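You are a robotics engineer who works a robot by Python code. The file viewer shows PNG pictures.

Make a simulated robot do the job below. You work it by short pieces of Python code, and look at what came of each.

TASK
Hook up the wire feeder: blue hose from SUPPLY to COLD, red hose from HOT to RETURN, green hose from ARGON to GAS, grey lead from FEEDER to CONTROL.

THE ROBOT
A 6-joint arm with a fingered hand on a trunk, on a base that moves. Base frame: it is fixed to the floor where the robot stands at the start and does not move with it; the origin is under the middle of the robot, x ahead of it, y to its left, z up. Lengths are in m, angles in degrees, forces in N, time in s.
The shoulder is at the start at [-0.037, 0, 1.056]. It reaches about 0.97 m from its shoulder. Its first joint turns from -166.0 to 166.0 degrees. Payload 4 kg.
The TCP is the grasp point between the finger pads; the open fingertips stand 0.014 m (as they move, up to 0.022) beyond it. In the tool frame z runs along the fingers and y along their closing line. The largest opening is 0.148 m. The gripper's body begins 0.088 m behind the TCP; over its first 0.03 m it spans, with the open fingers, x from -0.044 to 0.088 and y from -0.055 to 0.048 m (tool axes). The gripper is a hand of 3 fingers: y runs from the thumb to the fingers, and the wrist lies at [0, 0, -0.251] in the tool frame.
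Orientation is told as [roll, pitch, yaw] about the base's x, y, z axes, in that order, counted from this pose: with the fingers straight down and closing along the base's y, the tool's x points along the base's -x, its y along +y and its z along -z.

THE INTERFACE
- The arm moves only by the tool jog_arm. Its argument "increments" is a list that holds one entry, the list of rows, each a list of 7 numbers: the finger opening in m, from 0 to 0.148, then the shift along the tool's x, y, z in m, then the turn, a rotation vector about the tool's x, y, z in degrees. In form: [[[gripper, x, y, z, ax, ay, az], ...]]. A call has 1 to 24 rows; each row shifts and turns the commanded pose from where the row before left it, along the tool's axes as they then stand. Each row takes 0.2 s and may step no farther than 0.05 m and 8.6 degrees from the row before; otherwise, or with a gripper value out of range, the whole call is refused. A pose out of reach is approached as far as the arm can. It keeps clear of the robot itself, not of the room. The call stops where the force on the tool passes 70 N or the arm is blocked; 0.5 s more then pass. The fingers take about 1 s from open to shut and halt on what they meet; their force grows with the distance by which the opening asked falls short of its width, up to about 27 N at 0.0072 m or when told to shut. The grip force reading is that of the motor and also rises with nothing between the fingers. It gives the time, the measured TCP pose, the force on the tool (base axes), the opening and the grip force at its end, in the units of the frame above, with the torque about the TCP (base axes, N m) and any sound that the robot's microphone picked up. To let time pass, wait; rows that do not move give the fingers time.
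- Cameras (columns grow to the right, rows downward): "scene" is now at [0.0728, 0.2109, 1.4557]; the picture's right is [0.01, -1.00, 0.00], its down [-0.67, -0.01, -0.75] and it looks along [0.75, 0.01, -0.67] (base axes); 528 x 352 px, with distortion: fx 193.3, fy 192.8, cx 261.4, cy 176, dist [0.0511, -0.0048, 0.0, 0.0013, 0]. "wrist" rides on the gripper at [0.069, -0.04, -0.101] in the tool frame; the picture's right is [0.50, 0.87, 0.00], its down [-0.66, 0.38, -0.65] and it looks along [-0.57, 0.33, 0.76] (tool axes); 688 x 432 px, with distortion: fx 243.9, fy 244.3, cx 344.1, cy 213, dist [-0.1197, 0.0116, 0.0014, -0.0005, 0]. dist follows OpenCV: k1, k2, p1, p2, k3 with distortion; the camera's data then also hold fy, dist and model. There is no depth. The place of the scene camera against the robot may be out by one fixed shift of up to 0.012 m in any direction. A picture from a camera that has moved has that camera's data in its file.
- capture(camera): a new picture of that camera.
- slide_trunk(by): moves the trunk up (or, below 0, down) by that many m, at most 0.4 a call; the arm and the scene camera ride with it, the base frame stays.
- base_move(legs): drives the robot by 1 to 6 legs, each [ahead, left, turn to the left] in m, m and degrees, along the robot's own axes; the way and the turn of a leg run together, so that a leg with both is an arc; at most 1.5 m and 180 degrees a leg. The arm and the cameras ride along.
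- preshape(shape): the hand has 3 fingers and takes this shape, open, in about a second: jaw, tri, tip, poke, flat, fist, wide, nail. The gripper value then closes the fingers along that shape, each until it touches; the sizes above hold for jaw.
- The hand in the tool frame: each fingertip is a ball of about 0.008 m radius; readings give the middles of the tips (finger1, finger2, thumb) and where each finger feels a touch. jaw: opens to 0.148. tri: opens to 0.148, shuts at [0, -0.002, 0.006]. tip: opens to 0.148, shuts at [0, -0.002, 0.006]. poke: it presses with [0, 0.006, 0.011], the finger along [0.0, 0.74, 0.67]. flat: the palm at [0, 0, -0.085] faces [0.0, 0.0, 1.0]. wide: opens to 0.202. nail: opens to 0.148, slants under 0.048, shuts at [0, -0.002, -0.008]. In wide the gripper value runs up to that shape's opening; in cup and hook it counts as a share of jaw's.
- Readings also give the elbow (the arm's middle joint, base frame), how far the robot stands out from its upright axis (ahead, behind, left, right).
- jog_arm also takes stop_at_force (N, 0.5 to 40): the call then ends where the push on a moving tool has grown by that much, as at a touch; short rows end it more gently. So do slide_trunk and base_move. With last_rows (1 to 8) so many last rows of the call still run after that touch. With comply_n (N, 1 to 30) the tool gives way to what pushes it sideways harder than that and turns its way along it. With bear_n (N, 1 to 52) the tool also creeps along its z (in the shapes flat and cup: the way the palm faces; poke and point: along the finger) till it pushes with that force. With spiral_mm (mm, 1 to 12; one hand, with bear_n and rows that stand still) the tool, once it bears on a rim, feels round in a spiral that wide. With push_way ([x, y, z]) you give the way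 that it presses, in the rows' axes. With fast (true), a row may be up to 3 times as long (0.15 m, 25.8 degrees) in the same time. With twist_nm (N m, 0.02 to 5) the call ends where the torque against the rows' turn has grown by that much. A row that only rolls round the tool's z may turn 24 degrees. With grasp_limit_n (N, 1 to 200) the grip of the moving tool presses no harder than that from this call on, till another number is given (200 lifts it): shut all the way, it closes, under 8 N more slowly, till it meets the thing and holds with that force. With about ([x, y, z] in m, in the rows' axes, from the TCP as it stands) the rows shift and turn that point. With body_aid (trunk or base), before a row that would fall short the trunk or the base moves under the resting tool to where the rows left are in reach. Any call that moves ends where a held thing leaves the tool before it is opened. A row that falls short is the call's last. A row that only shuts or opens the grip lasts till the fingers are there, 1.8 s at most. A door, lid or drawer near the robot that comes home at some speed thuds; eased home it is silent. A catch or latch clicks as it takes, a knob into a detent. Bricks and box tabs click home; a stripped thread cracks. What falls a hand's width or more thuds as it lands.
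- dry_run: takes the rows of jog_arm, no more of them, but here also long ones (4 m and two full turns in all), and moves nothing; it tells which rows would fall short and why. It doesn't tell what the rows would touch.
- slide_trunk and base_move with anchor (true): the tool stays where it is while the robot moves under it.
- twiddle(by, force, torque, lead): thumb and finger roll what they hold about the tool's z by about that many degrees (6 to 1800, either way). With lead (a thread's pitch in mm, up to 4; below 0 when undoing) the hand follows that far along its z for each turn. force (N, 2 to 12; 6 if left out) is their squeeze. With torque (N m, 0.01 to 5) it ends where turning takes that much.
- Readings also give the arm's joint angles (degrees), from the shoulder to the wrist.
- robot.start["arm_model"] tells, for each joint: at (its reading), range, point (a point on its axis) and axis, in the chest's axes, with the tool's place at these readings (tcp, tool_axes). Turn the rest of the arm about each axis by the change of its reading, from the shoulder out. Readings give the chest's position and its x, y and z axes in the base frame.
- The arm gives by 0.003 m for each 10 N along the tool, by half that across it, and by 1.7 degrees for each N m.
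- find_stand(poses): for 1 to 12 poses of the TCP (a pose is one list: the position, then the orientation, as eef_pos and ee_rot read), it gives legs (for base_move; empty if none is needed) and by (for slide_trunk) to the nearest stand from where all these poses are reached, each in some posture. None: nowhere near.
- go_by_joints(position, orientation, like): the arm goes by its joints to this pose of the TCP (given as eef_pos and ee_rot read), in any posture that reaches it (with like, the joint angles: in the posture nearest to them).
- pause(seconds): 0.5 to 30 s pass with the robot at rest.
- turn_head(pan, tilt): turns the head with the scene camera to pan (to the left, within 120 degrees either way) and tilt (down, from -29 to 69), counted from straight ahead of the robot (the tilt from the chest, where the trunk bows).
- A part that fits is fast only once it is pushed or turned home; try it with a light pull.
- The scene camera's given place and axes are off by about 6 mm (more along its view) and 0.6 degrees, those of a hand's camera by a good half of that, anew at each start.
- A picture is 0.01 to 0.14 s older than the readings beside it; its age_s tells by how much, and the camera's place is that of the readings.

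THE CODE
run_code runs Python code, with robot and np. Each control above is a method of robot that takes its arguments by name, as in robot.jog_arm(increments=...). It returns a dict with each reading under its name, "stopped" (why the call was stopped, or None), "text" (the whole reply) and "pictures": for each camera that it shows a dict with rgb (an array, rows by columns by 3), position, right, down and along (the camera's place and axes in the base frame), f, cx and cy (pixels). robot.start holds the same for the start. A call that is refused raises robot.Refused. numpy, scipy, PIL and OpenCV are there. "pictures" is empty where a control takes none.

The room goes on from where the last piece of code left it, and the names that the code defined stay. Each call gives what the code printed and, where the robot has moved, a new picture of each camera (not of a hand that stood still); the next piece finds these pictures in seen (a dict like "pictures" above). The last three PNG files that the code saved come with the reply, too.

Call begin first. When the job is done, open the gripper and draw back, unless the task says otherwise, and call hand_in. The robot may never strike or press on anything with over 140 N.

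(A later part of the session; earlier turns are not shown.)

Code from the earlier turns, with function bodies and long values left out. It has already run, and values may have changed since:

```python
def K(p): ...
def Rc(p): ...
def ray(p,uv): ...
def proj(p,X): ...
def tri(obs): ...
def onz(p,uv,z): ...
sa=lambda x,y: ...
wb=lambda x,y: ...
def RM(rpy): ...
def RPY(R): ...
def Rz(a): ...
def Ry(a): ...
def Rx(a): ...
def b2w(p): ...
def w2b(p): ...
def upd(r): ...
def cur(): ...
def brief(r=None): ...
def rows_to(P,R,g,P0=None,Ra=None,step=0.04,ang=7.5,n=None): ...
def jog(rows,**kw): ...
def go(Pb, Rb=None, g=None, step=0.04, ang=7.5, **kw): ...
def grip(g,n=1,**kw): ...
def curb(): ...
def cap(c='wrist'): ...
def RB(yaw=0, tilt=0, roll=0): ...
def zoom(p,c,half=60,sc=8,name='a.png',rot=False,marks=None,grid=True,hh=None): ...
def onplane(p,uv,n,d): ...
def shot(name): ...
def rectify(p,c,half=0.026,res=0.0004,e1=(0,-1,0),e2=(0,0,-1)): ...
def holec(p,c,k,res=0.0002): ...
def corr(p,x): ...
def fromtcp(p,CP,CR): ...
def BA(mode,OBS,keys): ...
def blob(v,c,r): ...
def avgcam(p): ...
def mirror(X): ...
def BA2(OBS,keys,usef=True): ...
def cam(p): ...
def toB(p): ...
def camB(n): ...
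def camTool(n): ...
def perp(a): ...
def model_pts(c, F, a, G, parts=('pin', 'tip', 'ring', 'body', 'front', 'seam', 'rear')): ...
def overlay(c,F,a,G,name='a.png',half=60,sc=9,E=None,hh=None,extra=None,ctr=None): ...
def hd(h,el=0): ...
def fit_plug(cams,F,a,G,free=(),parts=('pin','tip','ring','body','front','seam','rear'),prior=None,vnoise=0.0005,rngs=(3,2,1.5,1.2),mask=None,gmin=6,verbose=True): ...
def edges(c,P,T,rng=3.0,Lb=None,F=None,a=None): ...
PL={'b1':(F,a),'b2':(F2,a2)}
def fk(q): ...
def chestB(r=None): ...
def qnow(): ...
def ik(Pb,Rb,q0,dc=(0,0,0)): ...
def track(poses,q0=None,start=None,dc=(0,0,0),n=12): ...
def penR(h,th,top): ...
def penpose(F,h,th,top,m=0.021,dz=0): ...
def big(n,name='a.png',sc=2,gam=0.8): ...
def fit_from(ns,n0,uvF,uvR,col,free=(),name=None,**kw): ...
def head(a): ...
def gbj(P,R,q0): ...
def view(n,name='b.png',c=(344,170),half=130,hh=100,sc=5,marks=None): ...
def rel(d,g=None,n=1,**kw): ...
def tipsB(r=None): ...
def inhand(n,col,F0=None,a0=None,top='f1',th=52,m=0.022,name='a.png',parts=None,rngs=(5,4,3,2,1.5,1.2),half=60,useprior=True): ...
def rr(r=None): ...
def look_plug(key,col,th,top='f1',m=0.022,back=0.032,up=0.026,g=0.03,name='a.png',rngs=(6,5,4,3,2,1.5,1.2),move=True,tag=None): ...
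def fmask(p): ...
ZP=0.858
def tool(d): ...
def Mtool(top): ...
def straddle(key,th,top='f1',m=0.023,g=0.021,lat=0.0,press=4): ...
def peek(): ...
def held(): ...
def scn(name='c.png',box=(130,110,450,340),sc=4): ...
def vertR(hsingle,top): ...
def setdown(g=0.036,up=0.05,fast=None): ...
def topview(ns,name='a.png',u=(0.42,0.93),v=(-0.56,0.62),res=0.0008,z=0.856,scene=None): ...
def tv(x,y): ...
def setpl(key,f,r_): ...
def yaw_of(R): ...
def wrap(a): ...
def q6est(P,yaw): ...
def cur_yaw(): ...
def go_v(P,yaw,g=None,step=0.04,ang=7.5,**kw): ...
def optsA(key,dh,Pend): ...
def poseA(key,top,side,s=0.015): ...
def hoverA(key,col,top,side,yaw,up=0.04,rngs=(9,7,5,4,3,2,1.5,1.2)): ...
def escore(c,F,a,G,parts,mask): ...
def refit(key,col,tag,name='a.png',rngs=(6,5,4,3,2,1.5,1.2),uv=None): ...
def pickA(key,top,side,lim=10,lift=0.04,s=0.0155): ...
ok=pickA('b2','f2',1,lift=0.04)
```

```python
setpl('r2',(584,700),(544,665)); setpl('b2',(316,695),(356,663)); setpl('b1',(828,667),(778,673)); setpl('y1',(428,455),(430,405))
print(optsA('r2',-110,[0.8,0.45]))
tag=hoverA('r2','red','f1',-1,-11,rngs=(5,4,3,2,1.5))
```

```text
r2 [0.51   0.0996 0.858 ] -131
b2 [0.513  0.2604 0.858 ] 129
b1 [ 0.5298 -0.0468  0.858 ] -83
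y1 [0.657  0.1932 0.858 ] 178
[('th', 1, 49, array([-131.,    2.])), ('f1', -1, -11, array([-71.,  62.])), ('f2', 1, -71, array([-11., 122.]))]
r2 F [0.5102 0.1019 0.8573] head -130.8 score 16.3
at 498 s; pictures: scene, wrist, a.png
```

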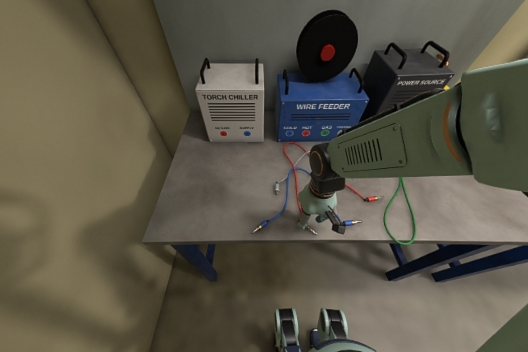

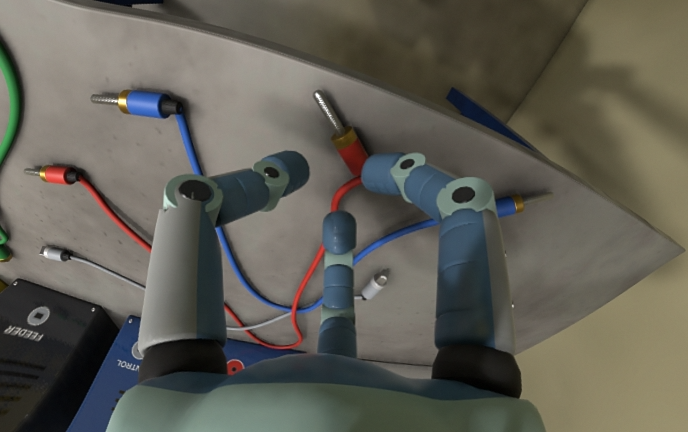

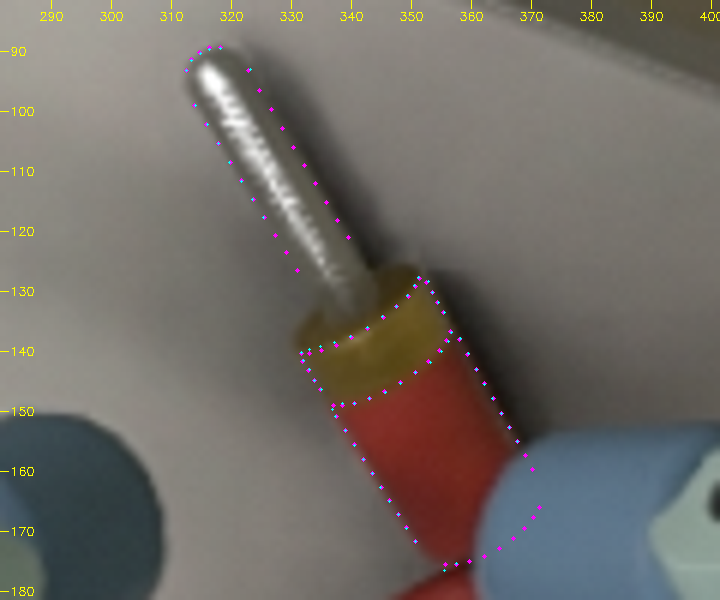

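```python
tag=hoverA('r2','red','f2',1,-71,rngs=(4,3,2,1.5))
ok=pickA('r2','f2',1,lift=0.08)
if ok:
    y=cur_yaw()
    r=go_v([0.57,0.17,1.02],y-30,step=0.015,ang=5); print(rr())
    r=upd(robot.base_move(legs=[[0.07,0.10,0]])); brief(); print(rr(),chestB()[0])
    r=go_v([0.78,0.47,0.96],y-110,step=0.015,ang=5); print(rr())
    shot('t4'); big('t4','b.png')
```

```text
r2 F [0.51   0.1016 0.858 ] head -131.8 score 20.2
STOP stopped in row 7: the force on the tool changed by as much as was asked; the commanded pose now lies on the row's line, as far along as the tool got
[0.8591 0.859  0.8589] r [0.0259 0.0265 0.0264] z [0.006  0.0061 0.0063] gap 0.0365 gf 0.1 t 505.1 touch [None, [-0.0217, 0.0132, 0.0146], None]
r [0.0178 0.0174 0.0151] z [0.0035 0.0058 0.0052] gap 0.0213 gf 6.9 t 506.6 touch [[0.0103, 0.006, 0.0051], [-0.0103, 0.0052, 0.0063], [-0.0052, -0.0121, 0.0068]]
r [0.0171 0.018  0.0151] z [0.0051 0.0057 0.0052] gap 0.0205 gf 6.8 t 508.4 touch [[0.0107, 0.0069, 0.0054], [-0.0116, 0.0062, 0.0067], [-0.0051, -0.0119, 0.0056]]
r [0.0172 0.0177 0.0163] z [0.005  0.0062 0.0053] gap 0.0205 gf 7.3 t 509.7 touch [[0.0104, 0.0074, 0.0058], [-0.0107, 0.0061, 0.0066], [-0.0056, -0.0113, 0.0057]]
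r [0.0172 0.0177 0.0163] z [0.005  0.0062 0.0053] gap 0.0205 gf 7.4 t 511.8 touch [[0.011, 0.0074, 0.006], [-0.0109, 0.006, 0.006], [-0.0049, -0.0117, 0.0071]]
t 513.6 posB [0.6392 0.2679 1.0206] rpy [0.1, 0.1, -90.5] F_B [-0.4  0.3  0.2] T_B [-0.02 -0.03  0.01] gap 0.0208 gf 7.3 stop None
    {'touch': [[0.0099, 0.0074, 0.0067], [-0.0111, 0.0063, 0.0065], [-0.0051, -0.0122, 0.006]]}
r [0.0172 0.0177 0.0163] z [0.005  0.0062 0.0053] gap 0.0208 gf 7.3 t 513.6 touch [[0.0099, 0.0074, 0.0067], [-0.0111, 0.0063, 0.0065], [-0.0051, -0.0122, 0.006]] [0.2046 0.1447 1.0606]
r [0.0172 0.0177 0.0163] z [0.005  0.0062 0.0053] gap 0.0208 gf 7.7 t 517.4 touch [[0.0103, 0.0075, 0.0055], [-0.0109, 0.0066, 0.0064], [-0.0051, -0.0115, 0.0056]]
at 518 s; pictures: scene, wrist, a.png, b.png
```

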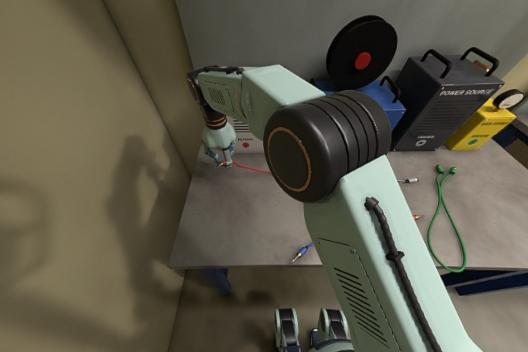

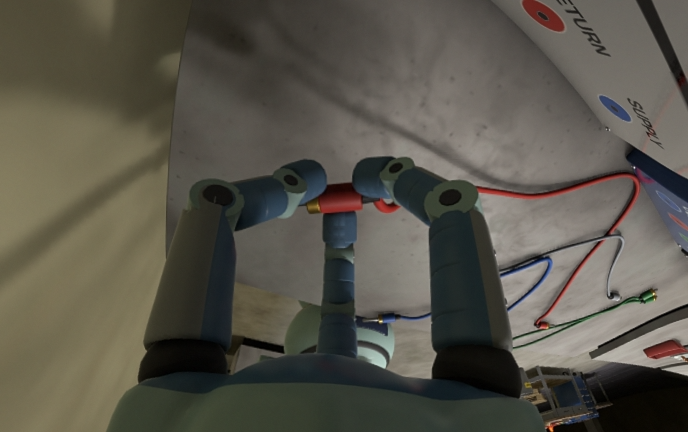

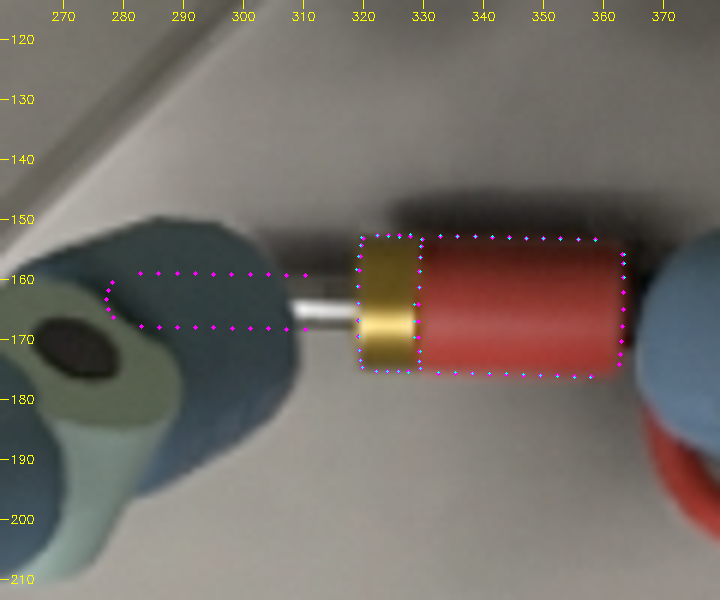

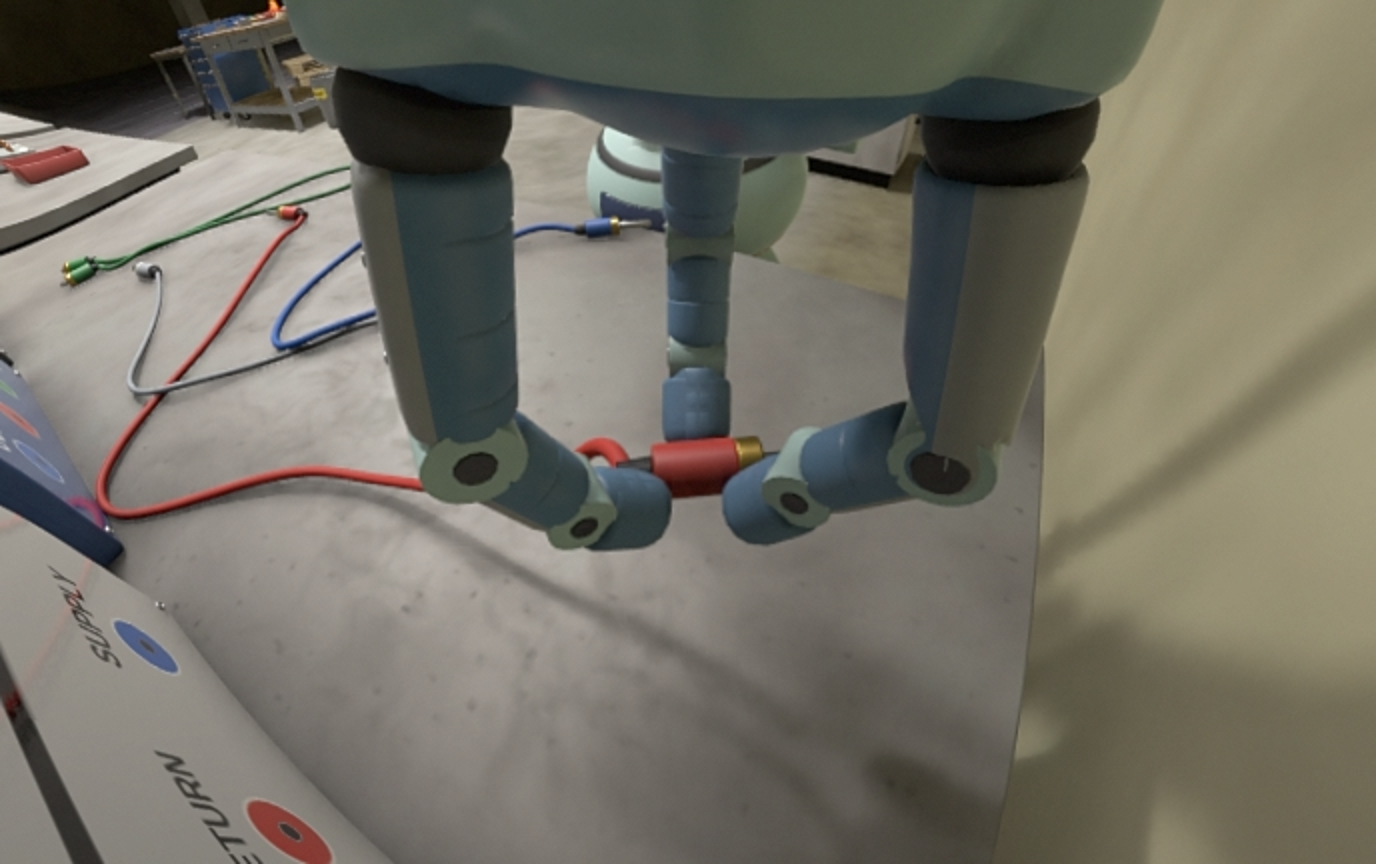

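```python
r=go_v([0.79,0.475,0.90],cur_yaw()+35,step=0.012); setdown()
r=go_v([0.66,0.20,0.99],-30,g=0.148); shot('t5'); big('t5','b.png'); 
r=go_v([0.68,-0.02,0.99],-30,g=0.148); shot('t6'); topview(['t5','t6'])
```

```text
STOP stopped in row 7: the force on the tool changed by as much as was asked; the commanded pose now lies on the row's line, as far along as the tool got
r [0.0172 0.0177 0.0163] z [0.0044 0.0045 0.0053] gap 0.0202 gf 8.4 t 523.2 touch [[0.0101, 0.0065, 0.0051], [-0.011, 0.0063, 0.0068], [-0.0046, -0.0114, 0.0051]]
at 532 s; pictures: scene, wrist, b.png, a.png
```

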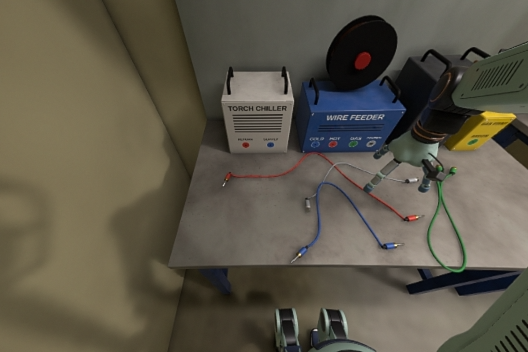

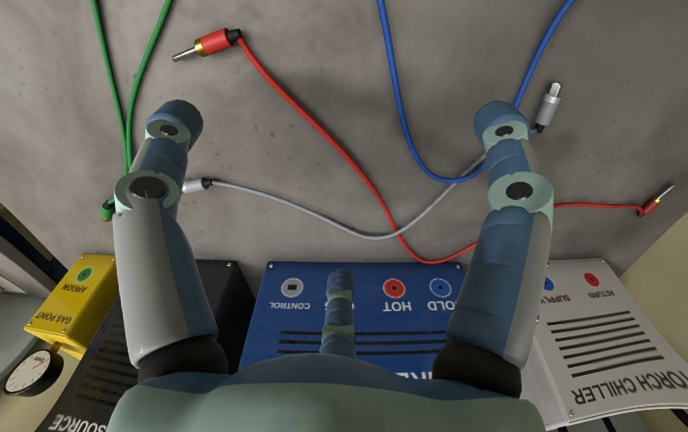

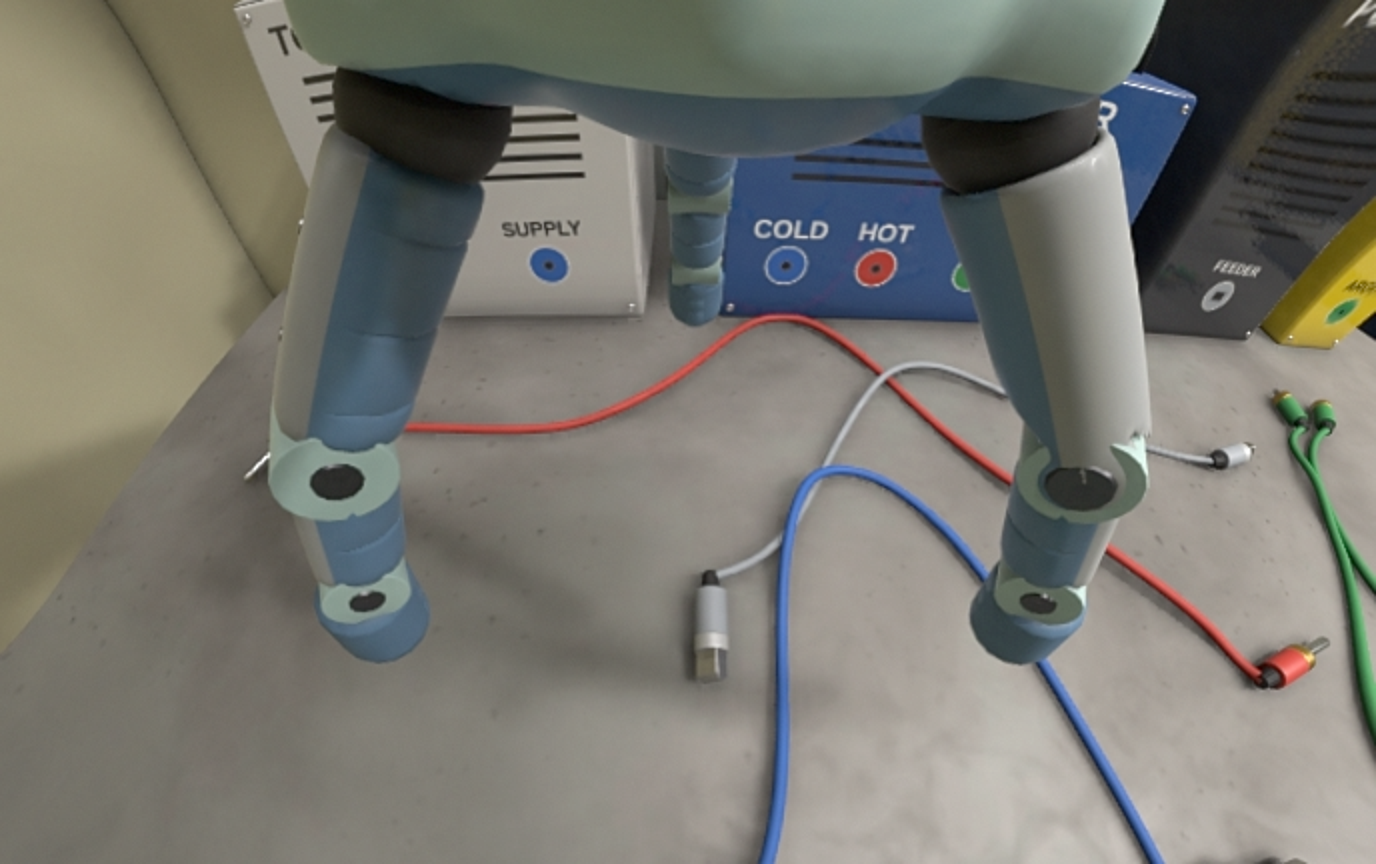

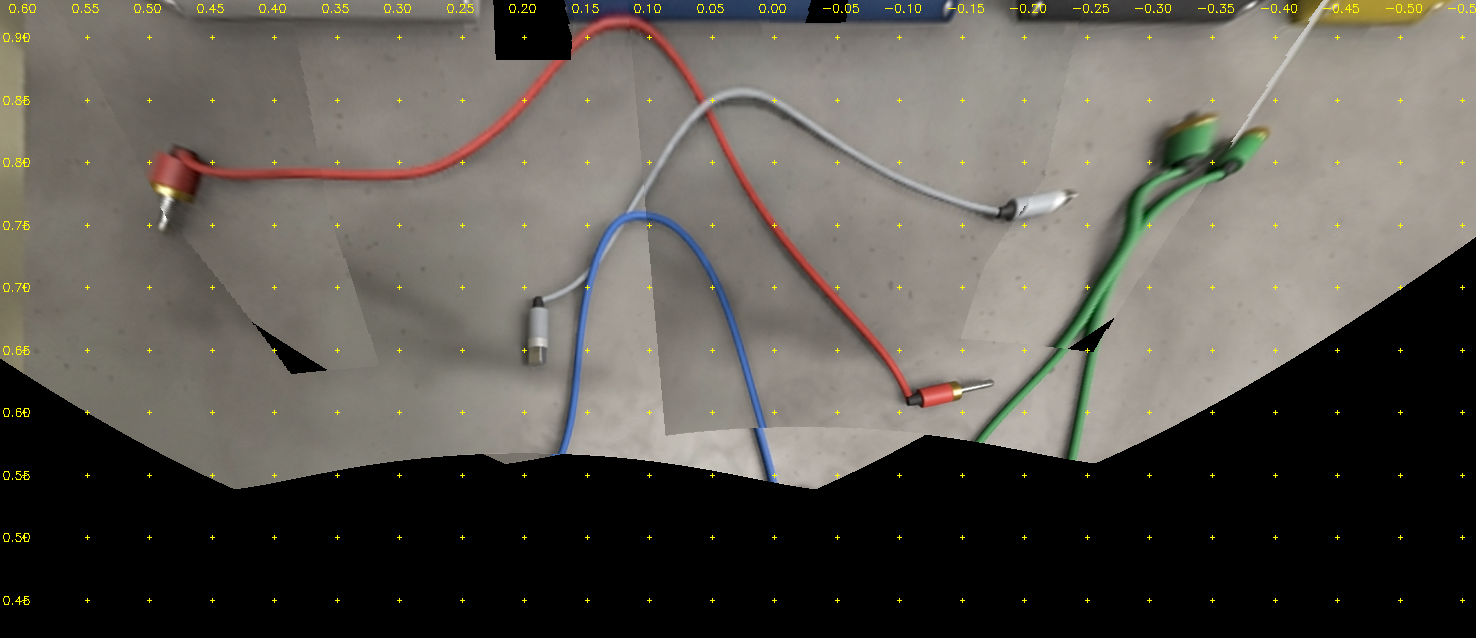

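```python
setpl('y1',(538,347),(539,306)); setpl('r1',(960,392),(920,398)); setpl('r2',(171,195),(177,160)); setpl('y2',(1052,203),(1015,211))
print(optsA('y1',90,[0.72,-0.22]))
```

```text
y1 [0.6524 0.1896 0.858 ] 179
r1 [ 0.6164 -0.148   0.858 ] -81
r2 [0.774  0.4832 0.858 ] 170
y2 [ 0.7676 -0.2216  0.858 ] -78
[('th', -1, -181, array([ 97., -37.])), ('f1', 1, -241, array([157.,  23.])), ('f1', -1, -61, array([ -23., -157.])), ('f2', 1, -121, array([ 37., -97.]))]
at 532 s; pictures: none, as the robot has not moved
```

```python
tag=hoverA('y1','grey','f2',1,-121,rngs=(5,4,3,2,1.5))
```

```text
y1 F [0.6502 0.1908 0.8581] head 179.4 score 19.0
at 537 s; pictures: scene, wrist, a.png
```

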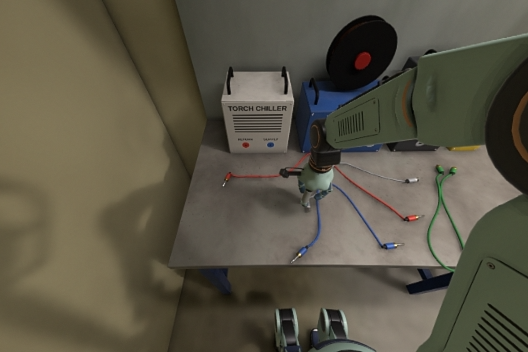

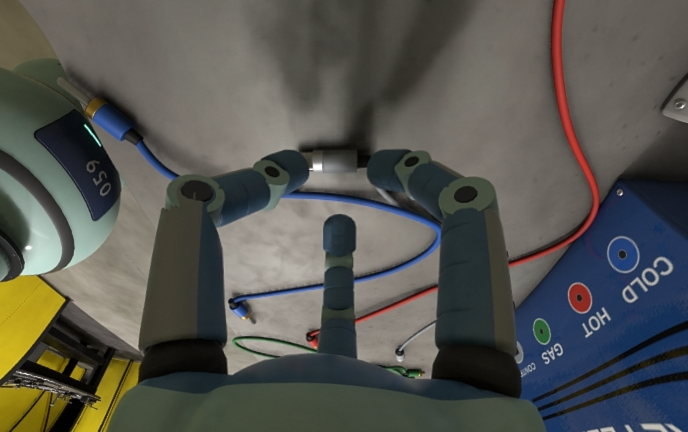

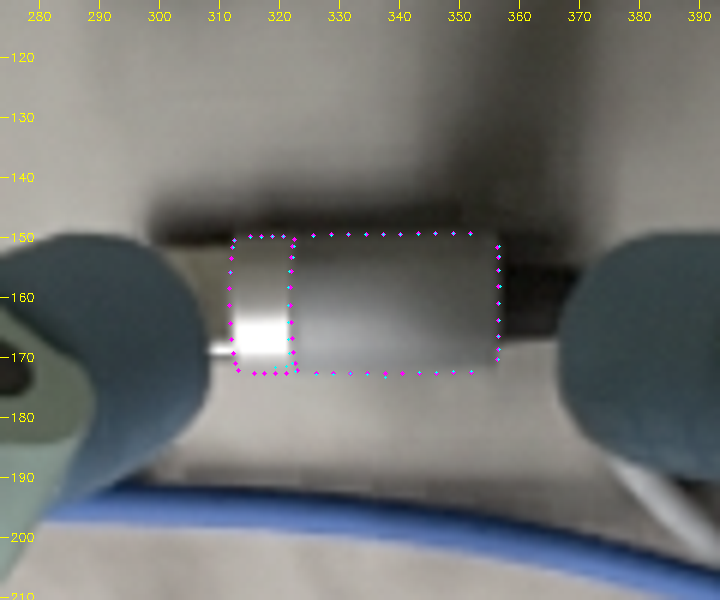

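```python
ok=pickA('y1','f2',1,lift=0.02)
if ok:
    y=cur_yaw()
    r=go_v([0.76,0.25,0.89],y-20,step=0.012,ang=5); r=go_v([0.76,0.22,0.96],y-10,step=0.012,ang=5); print(rr())
    shot('t4'); big('t4','b.png')
    r=go_v([0.72,0.03,1.03],y+40,step=0.015,ang=5); r=go_v([0.70,-0.20,0.93],y+90,step=0.015,ang=5); print(rr())
    p,i2=scn('a.png',box=(280,130,480,290),sc=6)
```

```text
STOP stopped in row 7: the force on the tool changed by as much as was asked; the commanded pose now lies on the row's line, as far along as the tool got
[0.8588 0.8597 0.8582] r [0.0258 0.0253 0.0254] z [0.0064 0.0055 0.007 ] gap 0.0364 gf 0.1 t 540.8 touch None
r [0.0092 0.0203 0.0126] z [0.0031 0.0061 0.0042] gap 0.0166 gf 9.9 t 542.6 touch [[0.0044, 0.0049, 0.0058], [-0.0116, 0.0093, 0.0078], [-0.0051, -0.0084, 0.0057]]
r [0.0082 0.0206 0.0107] z [0.0016 0.0067 0.0039] gap 0.0149 gf 9.9 t 544.7 touch [[0.0036, 0.0018, 0.0046], [-0.0118, 0.0081, 0.0067], [-0.003, -0.0073, 0.0067]]
r [0.0082 0.0206 0.0107] z [0.0016 0.0067 0.0039] gap 0.0147 gf 10.6 t 545.7 touch [[0.0031, 0.0014, 0.0055], [-0.0125, 0.0077, 0.0072], [-0.0034, -0.0076, 0.006]]
r [0.0078 0.0206 0.0107] z [0.0016 0.0067 0.0039] gap 0.0148 gf 10.8 t 549.9 touch [[0.0031, 0.0035, 0.006], [-0.013, 0.0083, 0.0071], [-0.0023, -0.0071, 0.0057]]
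r [0.0067 0.0196 0.0098] z [0.002  0.0066 0.0042] gap 0.0151 gf 10.6 t 557.5 touch [[0.0028, 0.0024, 0.0052], [-0.0132, 0.0073, 0.008], [-0.0025, -0.0073, 0.0058]]
at 557 s; pictures: scene, wrist, b.png, a.png
```

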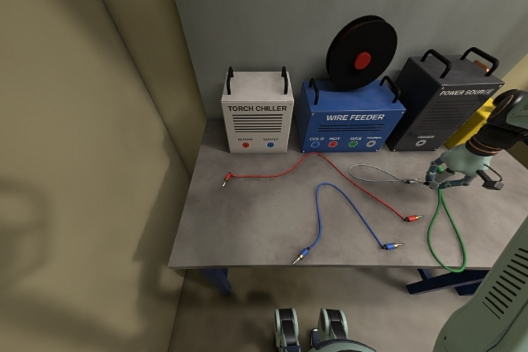

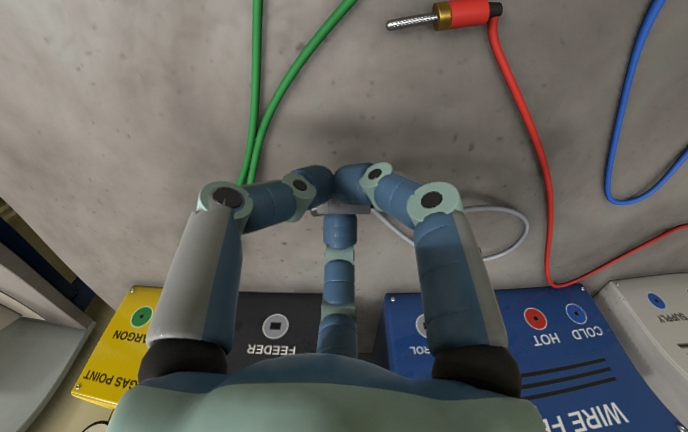

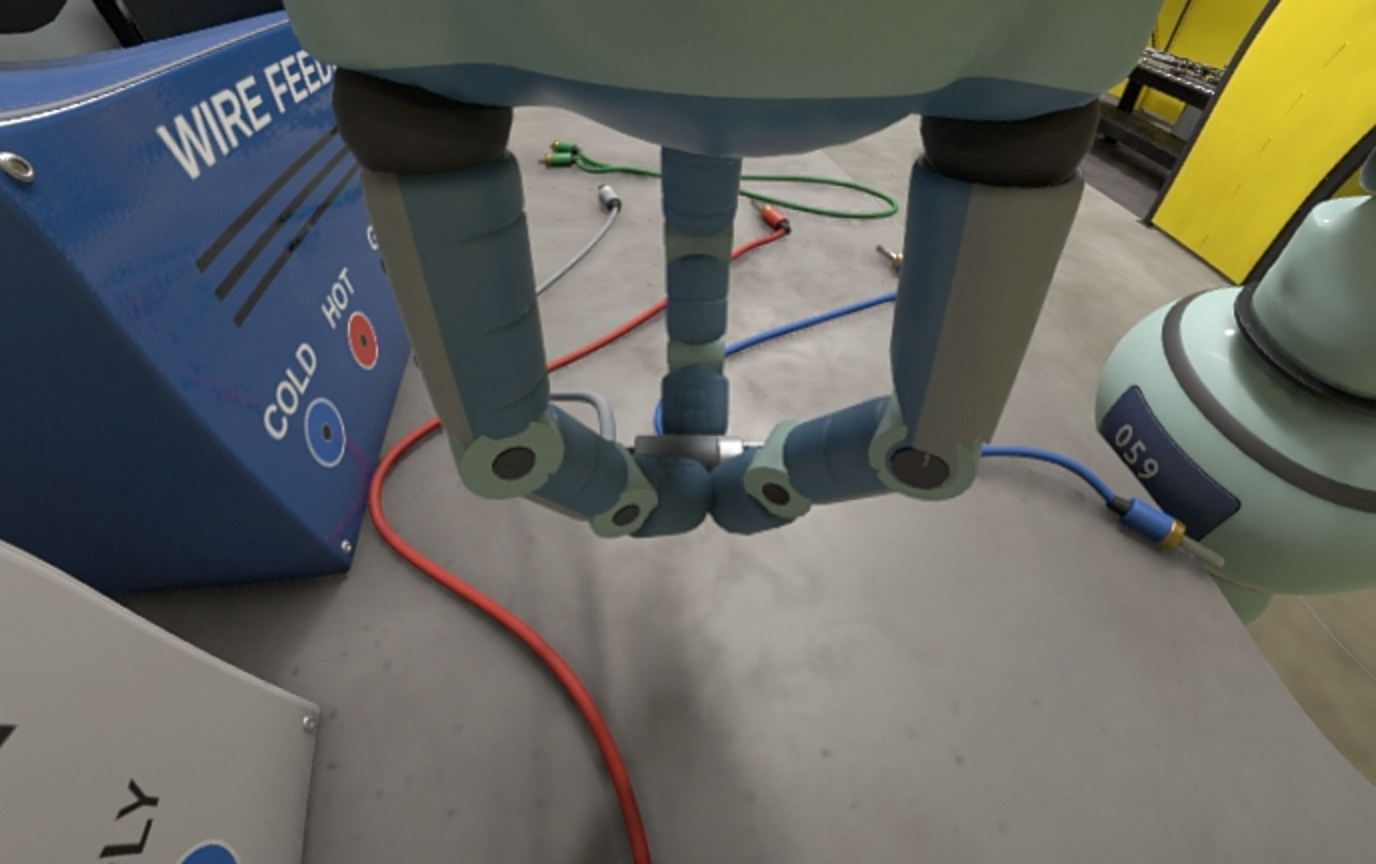

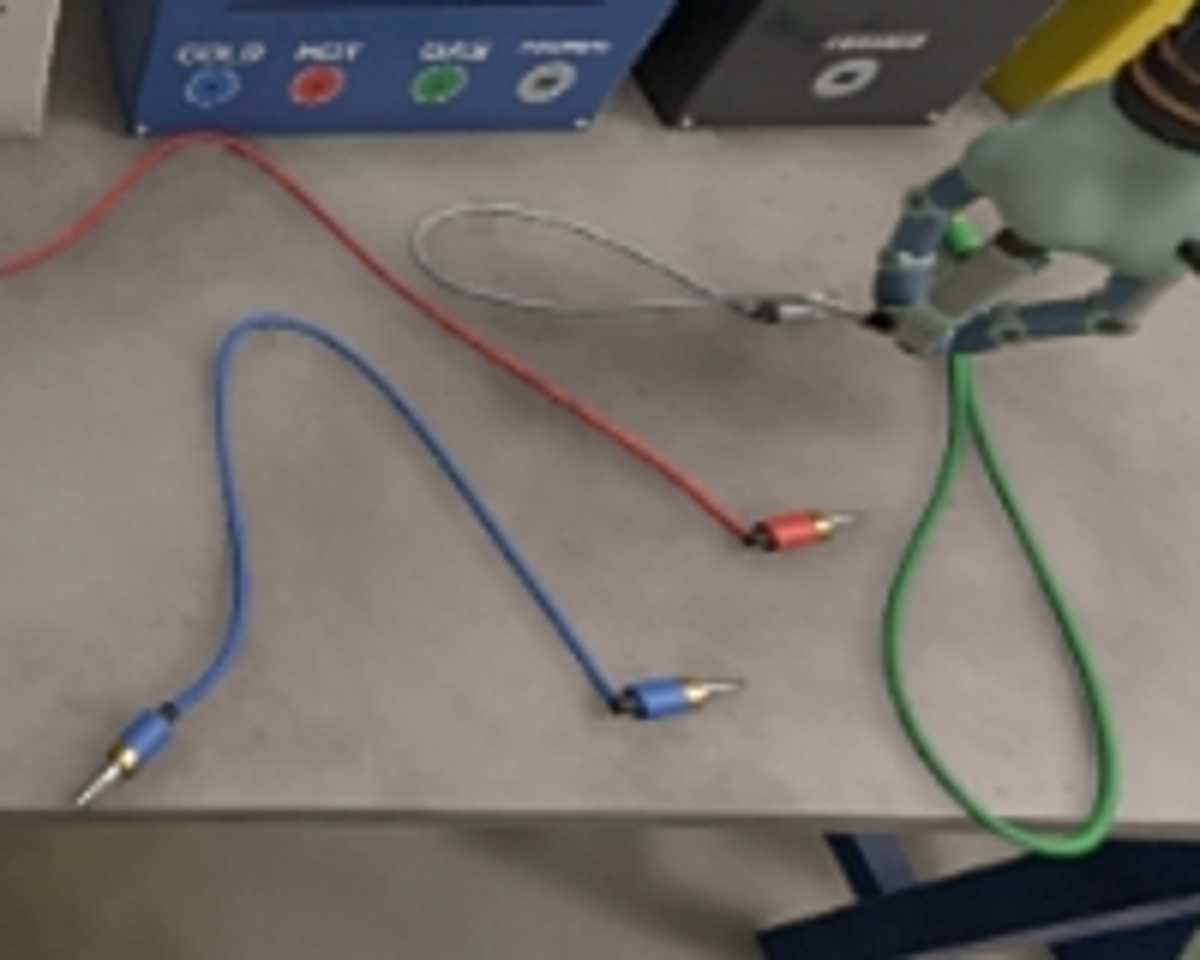

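```python
r=go([0.695,-0.185,0.89],None,step=0.012); setdown(); PL['y1']=(curb()[0]+0.015*hd(-90),hd(-90))
print(optsA('b2',-100,[0.82,0.33]))
r=go_v([0.62,0.05,0.97],-60)
```

```text
STOP stopped in row 7: the force on the tool changed by as much as was asked; the commanded pose now lies on the row's line, as far along as the tool got
r [0.0069 0.0203 0.0102] z [0.0022 0.0072 0.0028] gap 0.0158 gf 9.9 t 561.7 touch [[0.0028, 0.0008, 0.0051], [-0.0118, 0.0078, 0.0079], [-0.0018, -0.0077, 0.0059]]
[('th', 1, -51, array([-17.,  78.])), ('f1', 1, 69, array([-137.,  -42.])), ('f1', -1, -111, array([ 43., 138.])), ('f2', -1, 9, array([-77.,  18.]))]
at 567 s; pictures: scene, wrist
```

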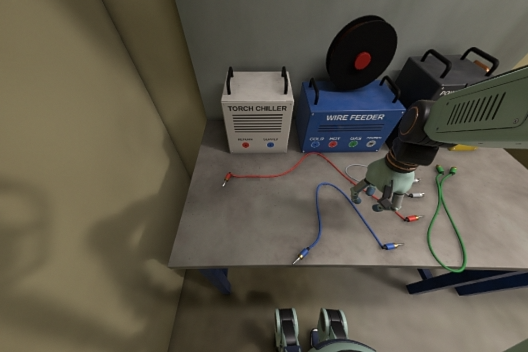

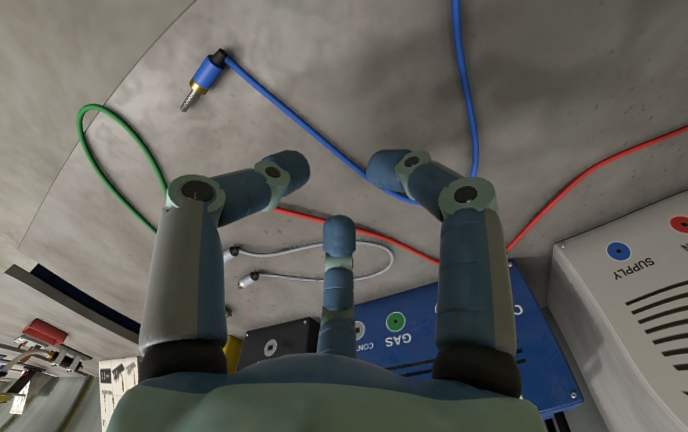

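```python
tag=hoverA('b2','blue','f2',-1,9,rngs=(6,5,4,3,2,1.5))
```

```text
b2 F [0.4458 0.2084 0.8579] head 137.9 score 4.6
at 570 s; pictures: scene, wrist, a.png
```

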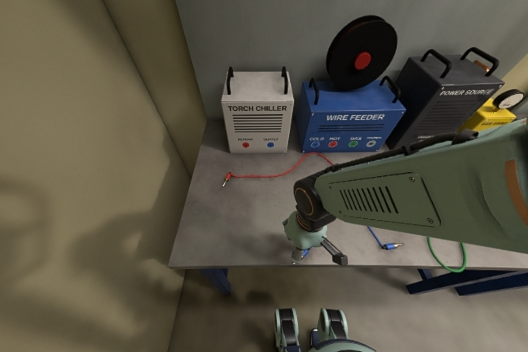

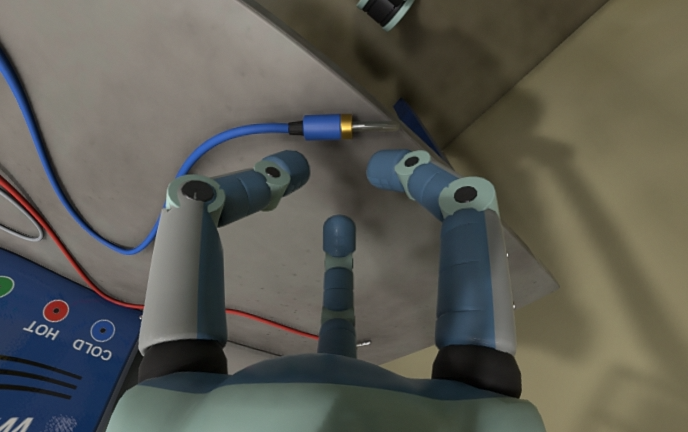

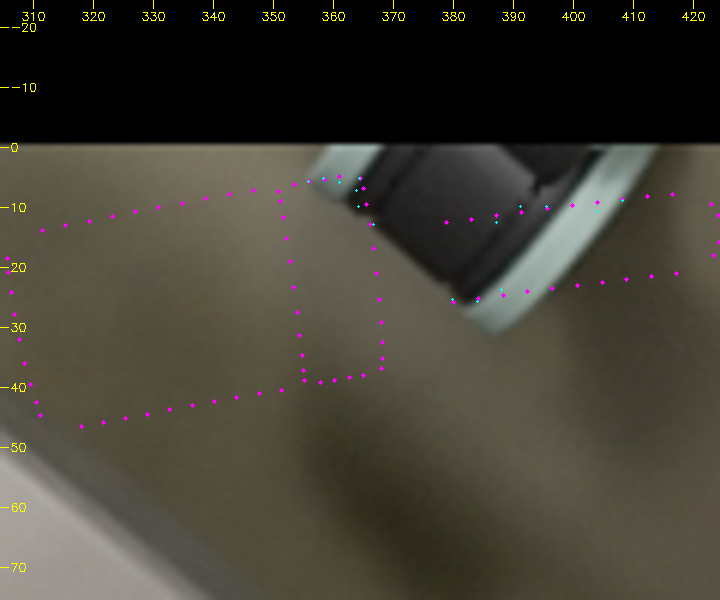

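```python
refit('b2','blue',tag,rngs=(2,1.5),uv=((352,126),(304,127)))
P,y=poseA('b2','f2',-1); track([(P,RB(y,0))])
```

```text
b2 F [0.495  0.2391 0.8578] head 130.2 score 17.9
q [-18.   0. 146.  -8.  24. -76.] margin [142.  81.   1. 156.  82.  96.] min|q5| 24 err 0.0 elbow [0.34 0.16 1.42] wrist [0.5  0.22 1.12]
at 570 s; pictures: a.png
```

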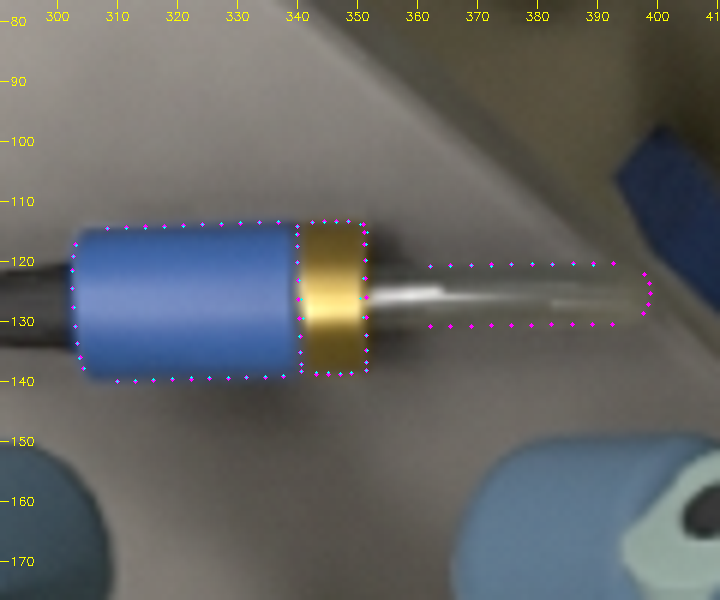

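```python
r=upd(robot.base_move(legs=[[-0.02,-0.09,0]])); print(chestB()[0])
tag=hoverA('b2','blue','f2',-1,9,rngs=(4,3,2,1.5))
ok=pickA('b2','f2',-1,lift=0.06)
if ok:
    y=cur_yaw()
    r=go_v([0.62,0.32,0.94],y-40,step=0.015,ang=5); r=go_v([0.73,0.35,0.90],y-85,step=0.015,ang=5); print(rr())
    shot('t4'); big('t4','b.png')
```

```text
[0.1827 0.0551 1.0612]
b2 F [0.4953 0.2391 0.8579] head 130.9 score 21.6
STOP stopped in row 6: the force on the tool changed by as much as was asked; the commanded pose now lies on the row's line, as far along as the tool got
[0.8582 0.8585 0.8579] r [0.025  0.0262 0.0263] z [0.0058 0.0055 0.0059] gap 0.0360 gf 0.0 t 577.7 touch None
r [0.0107 0.0189 0.0159] z [0.0033 0.0065 0.0045] gap 0.0195 gf 10.1 t 579.9 touch [[0.0053, 0.0059, 0.0046], [-0.0117, 0.0084, 0.0074], [-0.0021, -0.0099, 0.0049]]
r [0.0122 0.0193 0.0159] z [0.0061 0.0058 0.0045] gap 0.0187 gf 6.9 t 581.6 touch [[0.0055, 0.0081, 0.0055], [-0.0111, 0.0062, 0.0054], [-0.0024, -0.0099, 0.0057]]
r [0.0131 0.0193 0.0159] z [0.0046 0.0058 0.0045] gap 0.0187 gf 7.2 t 582.8 touch [[0.0048, 0.0075, 0.0057], [-0.0122, 0.0071, 0.0058], [-0.0017, -0.0091, 0.0057]]
r [0.0131 0.0183 0.0159] z [0.0042 0.0044 0.0045] gap 0.0205 gf 7.0 t 588.0 touch [[0.0058, 0.0079, 0.0064], [-0.0103, 0.0064, 0.0054], [-0.0021, -0.0091, 0.0058]]
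at 589 s; pictures: scene, wrist, a.png, b.png
```

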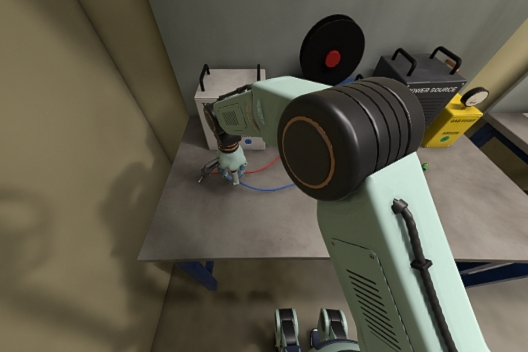

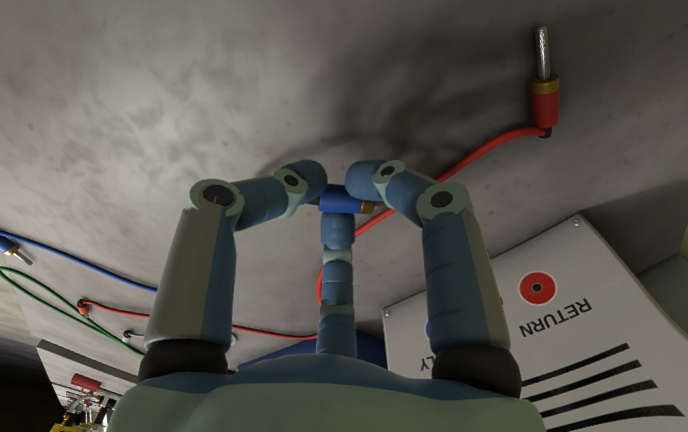

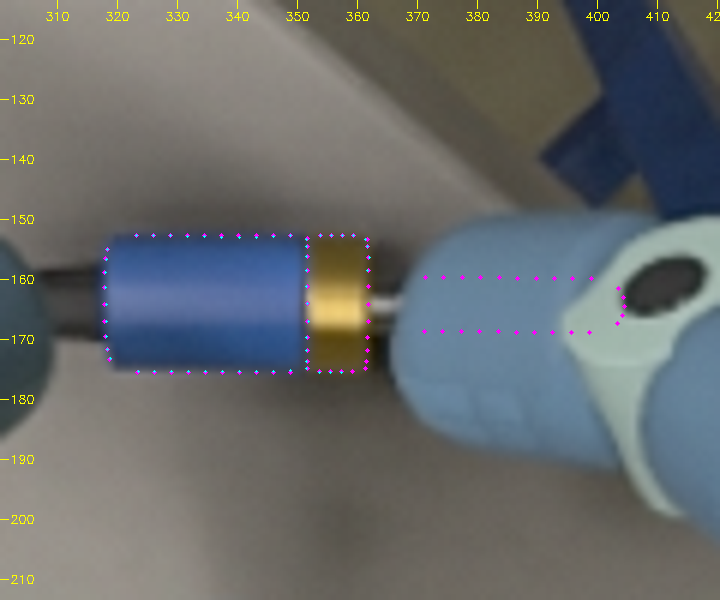

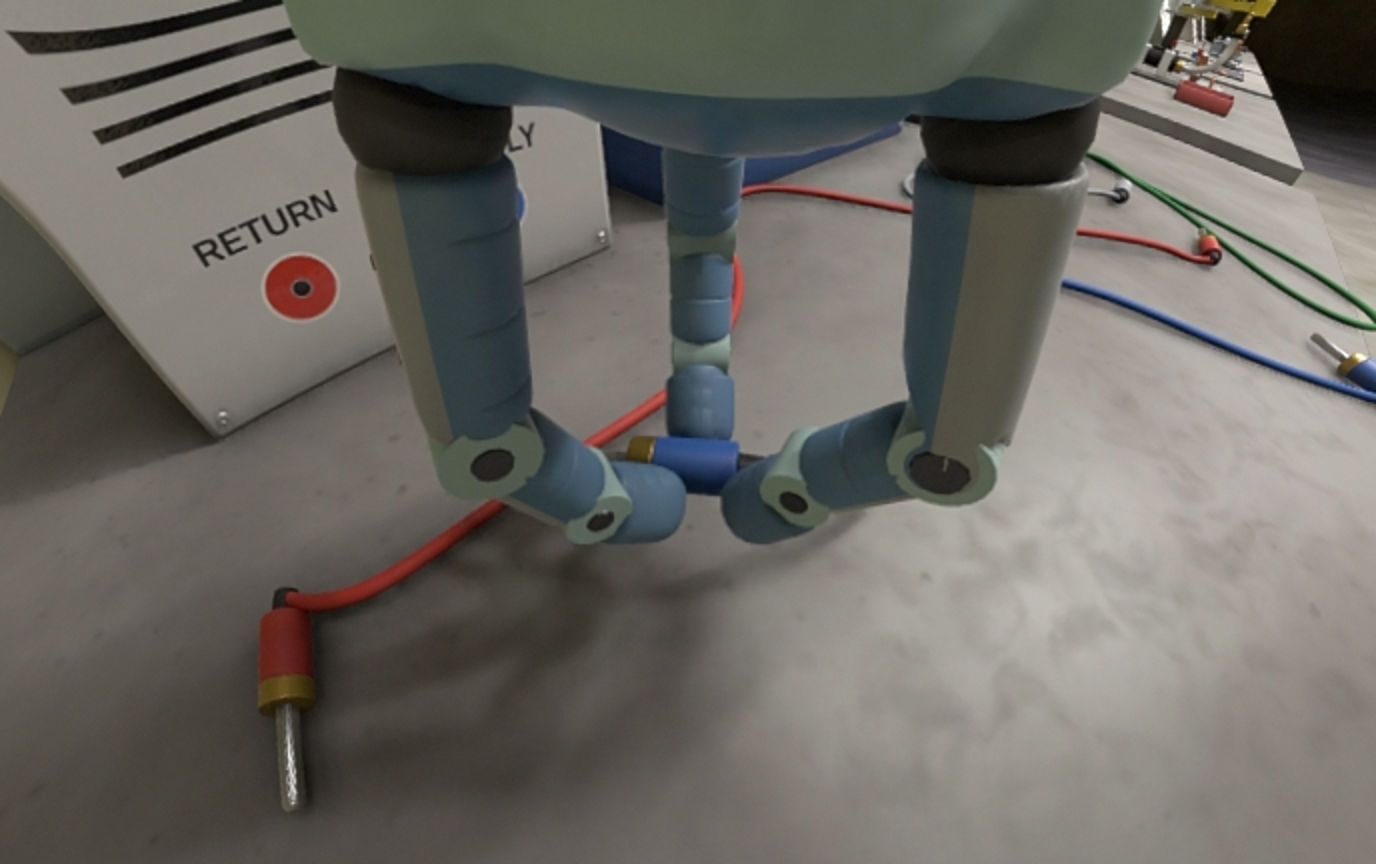

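```python
setdown()
r=go_v([0.64,0.22,0.99],-30,g=0.148); shot('t5')
r=go_v([0.58,0.04,0.99],-30,g=0.148); shot('t6'); topview(['t5','t6'])
```

```text
STOP stopped in row 8: the force on the tool changed by as much as was asked; the commanded pose now lies on the row's line, as far along as the tool got
r [0.0125 0.0182 0.0149] z [0.0037 0.0049 0.0049] gap 0.0197 gf 8.0 t 592.5 touch [[0.007, 0.0076, 0.0062], [-0.0115, 0.0061, 0.0067], [-0.0016, -0.0102, 0.0055]]
at 600 s; pictures: scene, wrist, a.png
```

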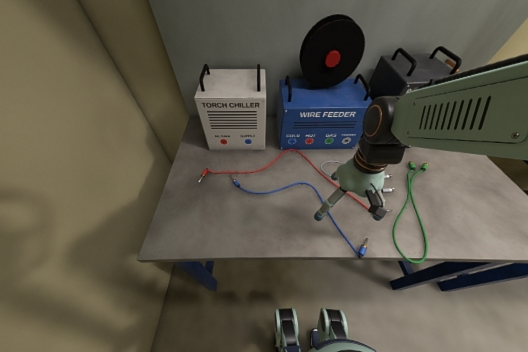

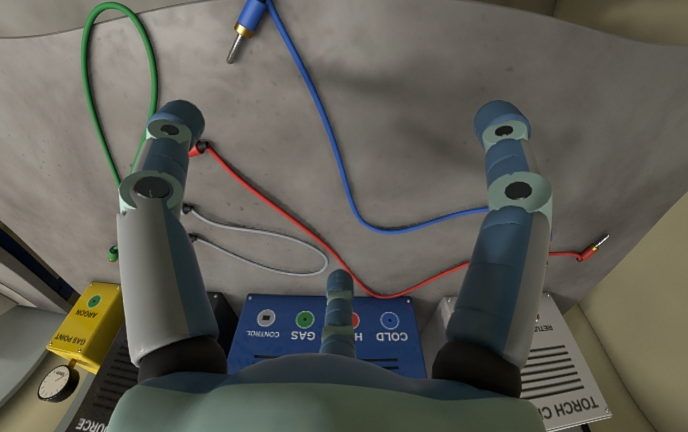

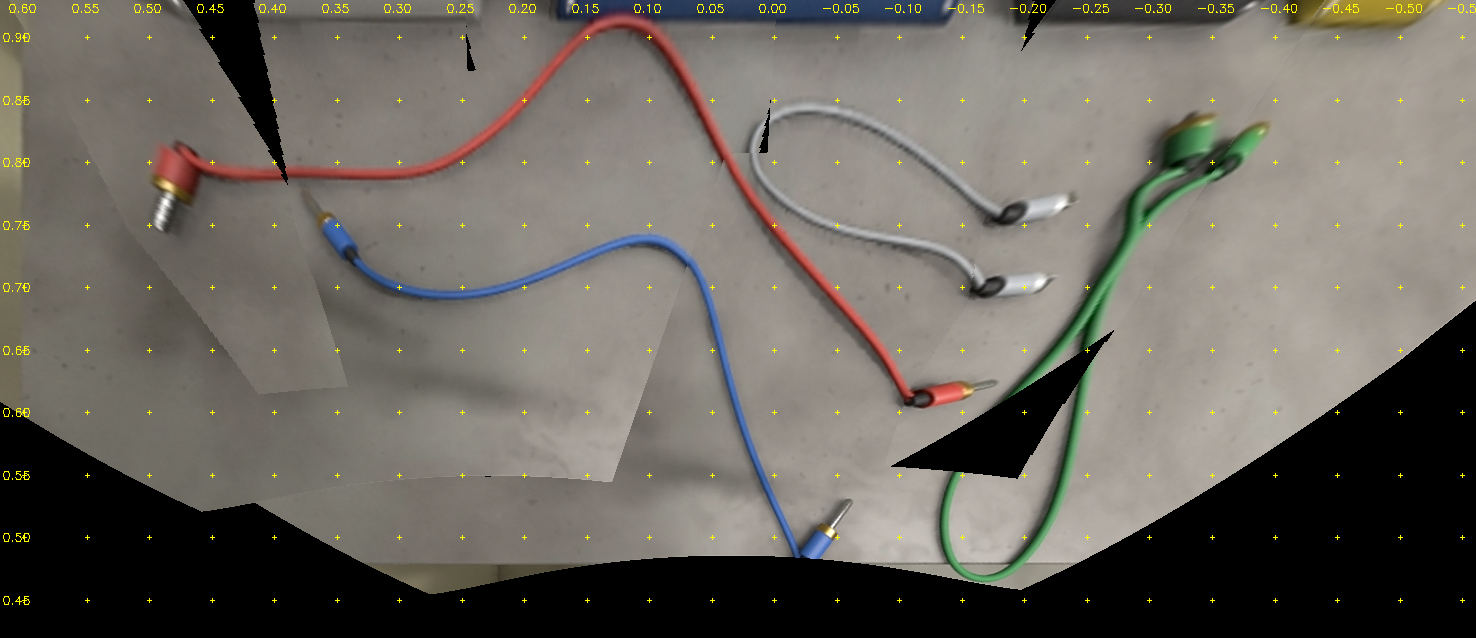

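```python
setpl('b2',(325,217),(348,251)); setpl('b1',(830,530),(808,556))
r=go_v([0.64,0.15,1.06],-60,g=0.03)
r=upd(robot.base_move(legs=[[0.045,0.05,0]])); print(chestB()[0])
F,a=PL['b2']; P,R=penpose(F,head(a),55,'f1',0.02)
r=gbj(P+[-0.03,-0.02,0.17],R,[-20,15,120,-20,-40,40])
track([(P,R),penpose([0.87,0.307,0.9],0,55,'f1'),penpose([0.916,0.307,0.9],0,55,'f1'),penpose([0.916,0.307,0.9],0,70,'f1')])
```

```text
b2 [0.7564 0.36   0.858 ] 34
b1 [ 0.506 -0.044  0.858] -40
[0.2289 0.1031 1.0603]
ik [-24.  -7. 138. -23. -16.  73.] 5.427092660586696e-12
t 605.1 posB [0.7103 0.3281 1.0392] rpy [35.4, 45.4, -89.4] F_B [ 0.2 -0.1  0.1] T_B [-0.03 -0.04  0.  ] gap 0.0299 gf 0.1 stop None
[-24.3, -6.5, 0.0, 138.4, -22.8, -16.5, 72.6]
q [-23.  24. 136. -10. -44.  57.] margin [140.  80.   8. 144.  71. 102.] min|q5| 19 err 0.0 elbow [0.49 0.17 1.34] wrist [0.57 0.23 1.01]
q [-29.  25. 118.  48. -36.  31.] margin [135.  93.  12. 116.  72. 115.] min|q5| 36 err 0.0 elbow [0.48 0.19 1.34] wrist [0.64 0.31 1.05]
q [-26.  29. 110.  50. -31.  26.] margin [135.  89.  30. 114.  80. 141.] min|q5| 31 err 0.0 elbow [0.5  0.2  1.33] wrist [0.69 0.31 1.05]
q [-28.  34. 115.  34. -53.  43.] margin [136.  84.  32. 117.  62. 129.] min|q5| 33 err 0.0 elbow [0.52 0.21 1.3 ] wrist [0.66 0.31 1.  ]
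at 605 s; pictures: scene, wrist
```

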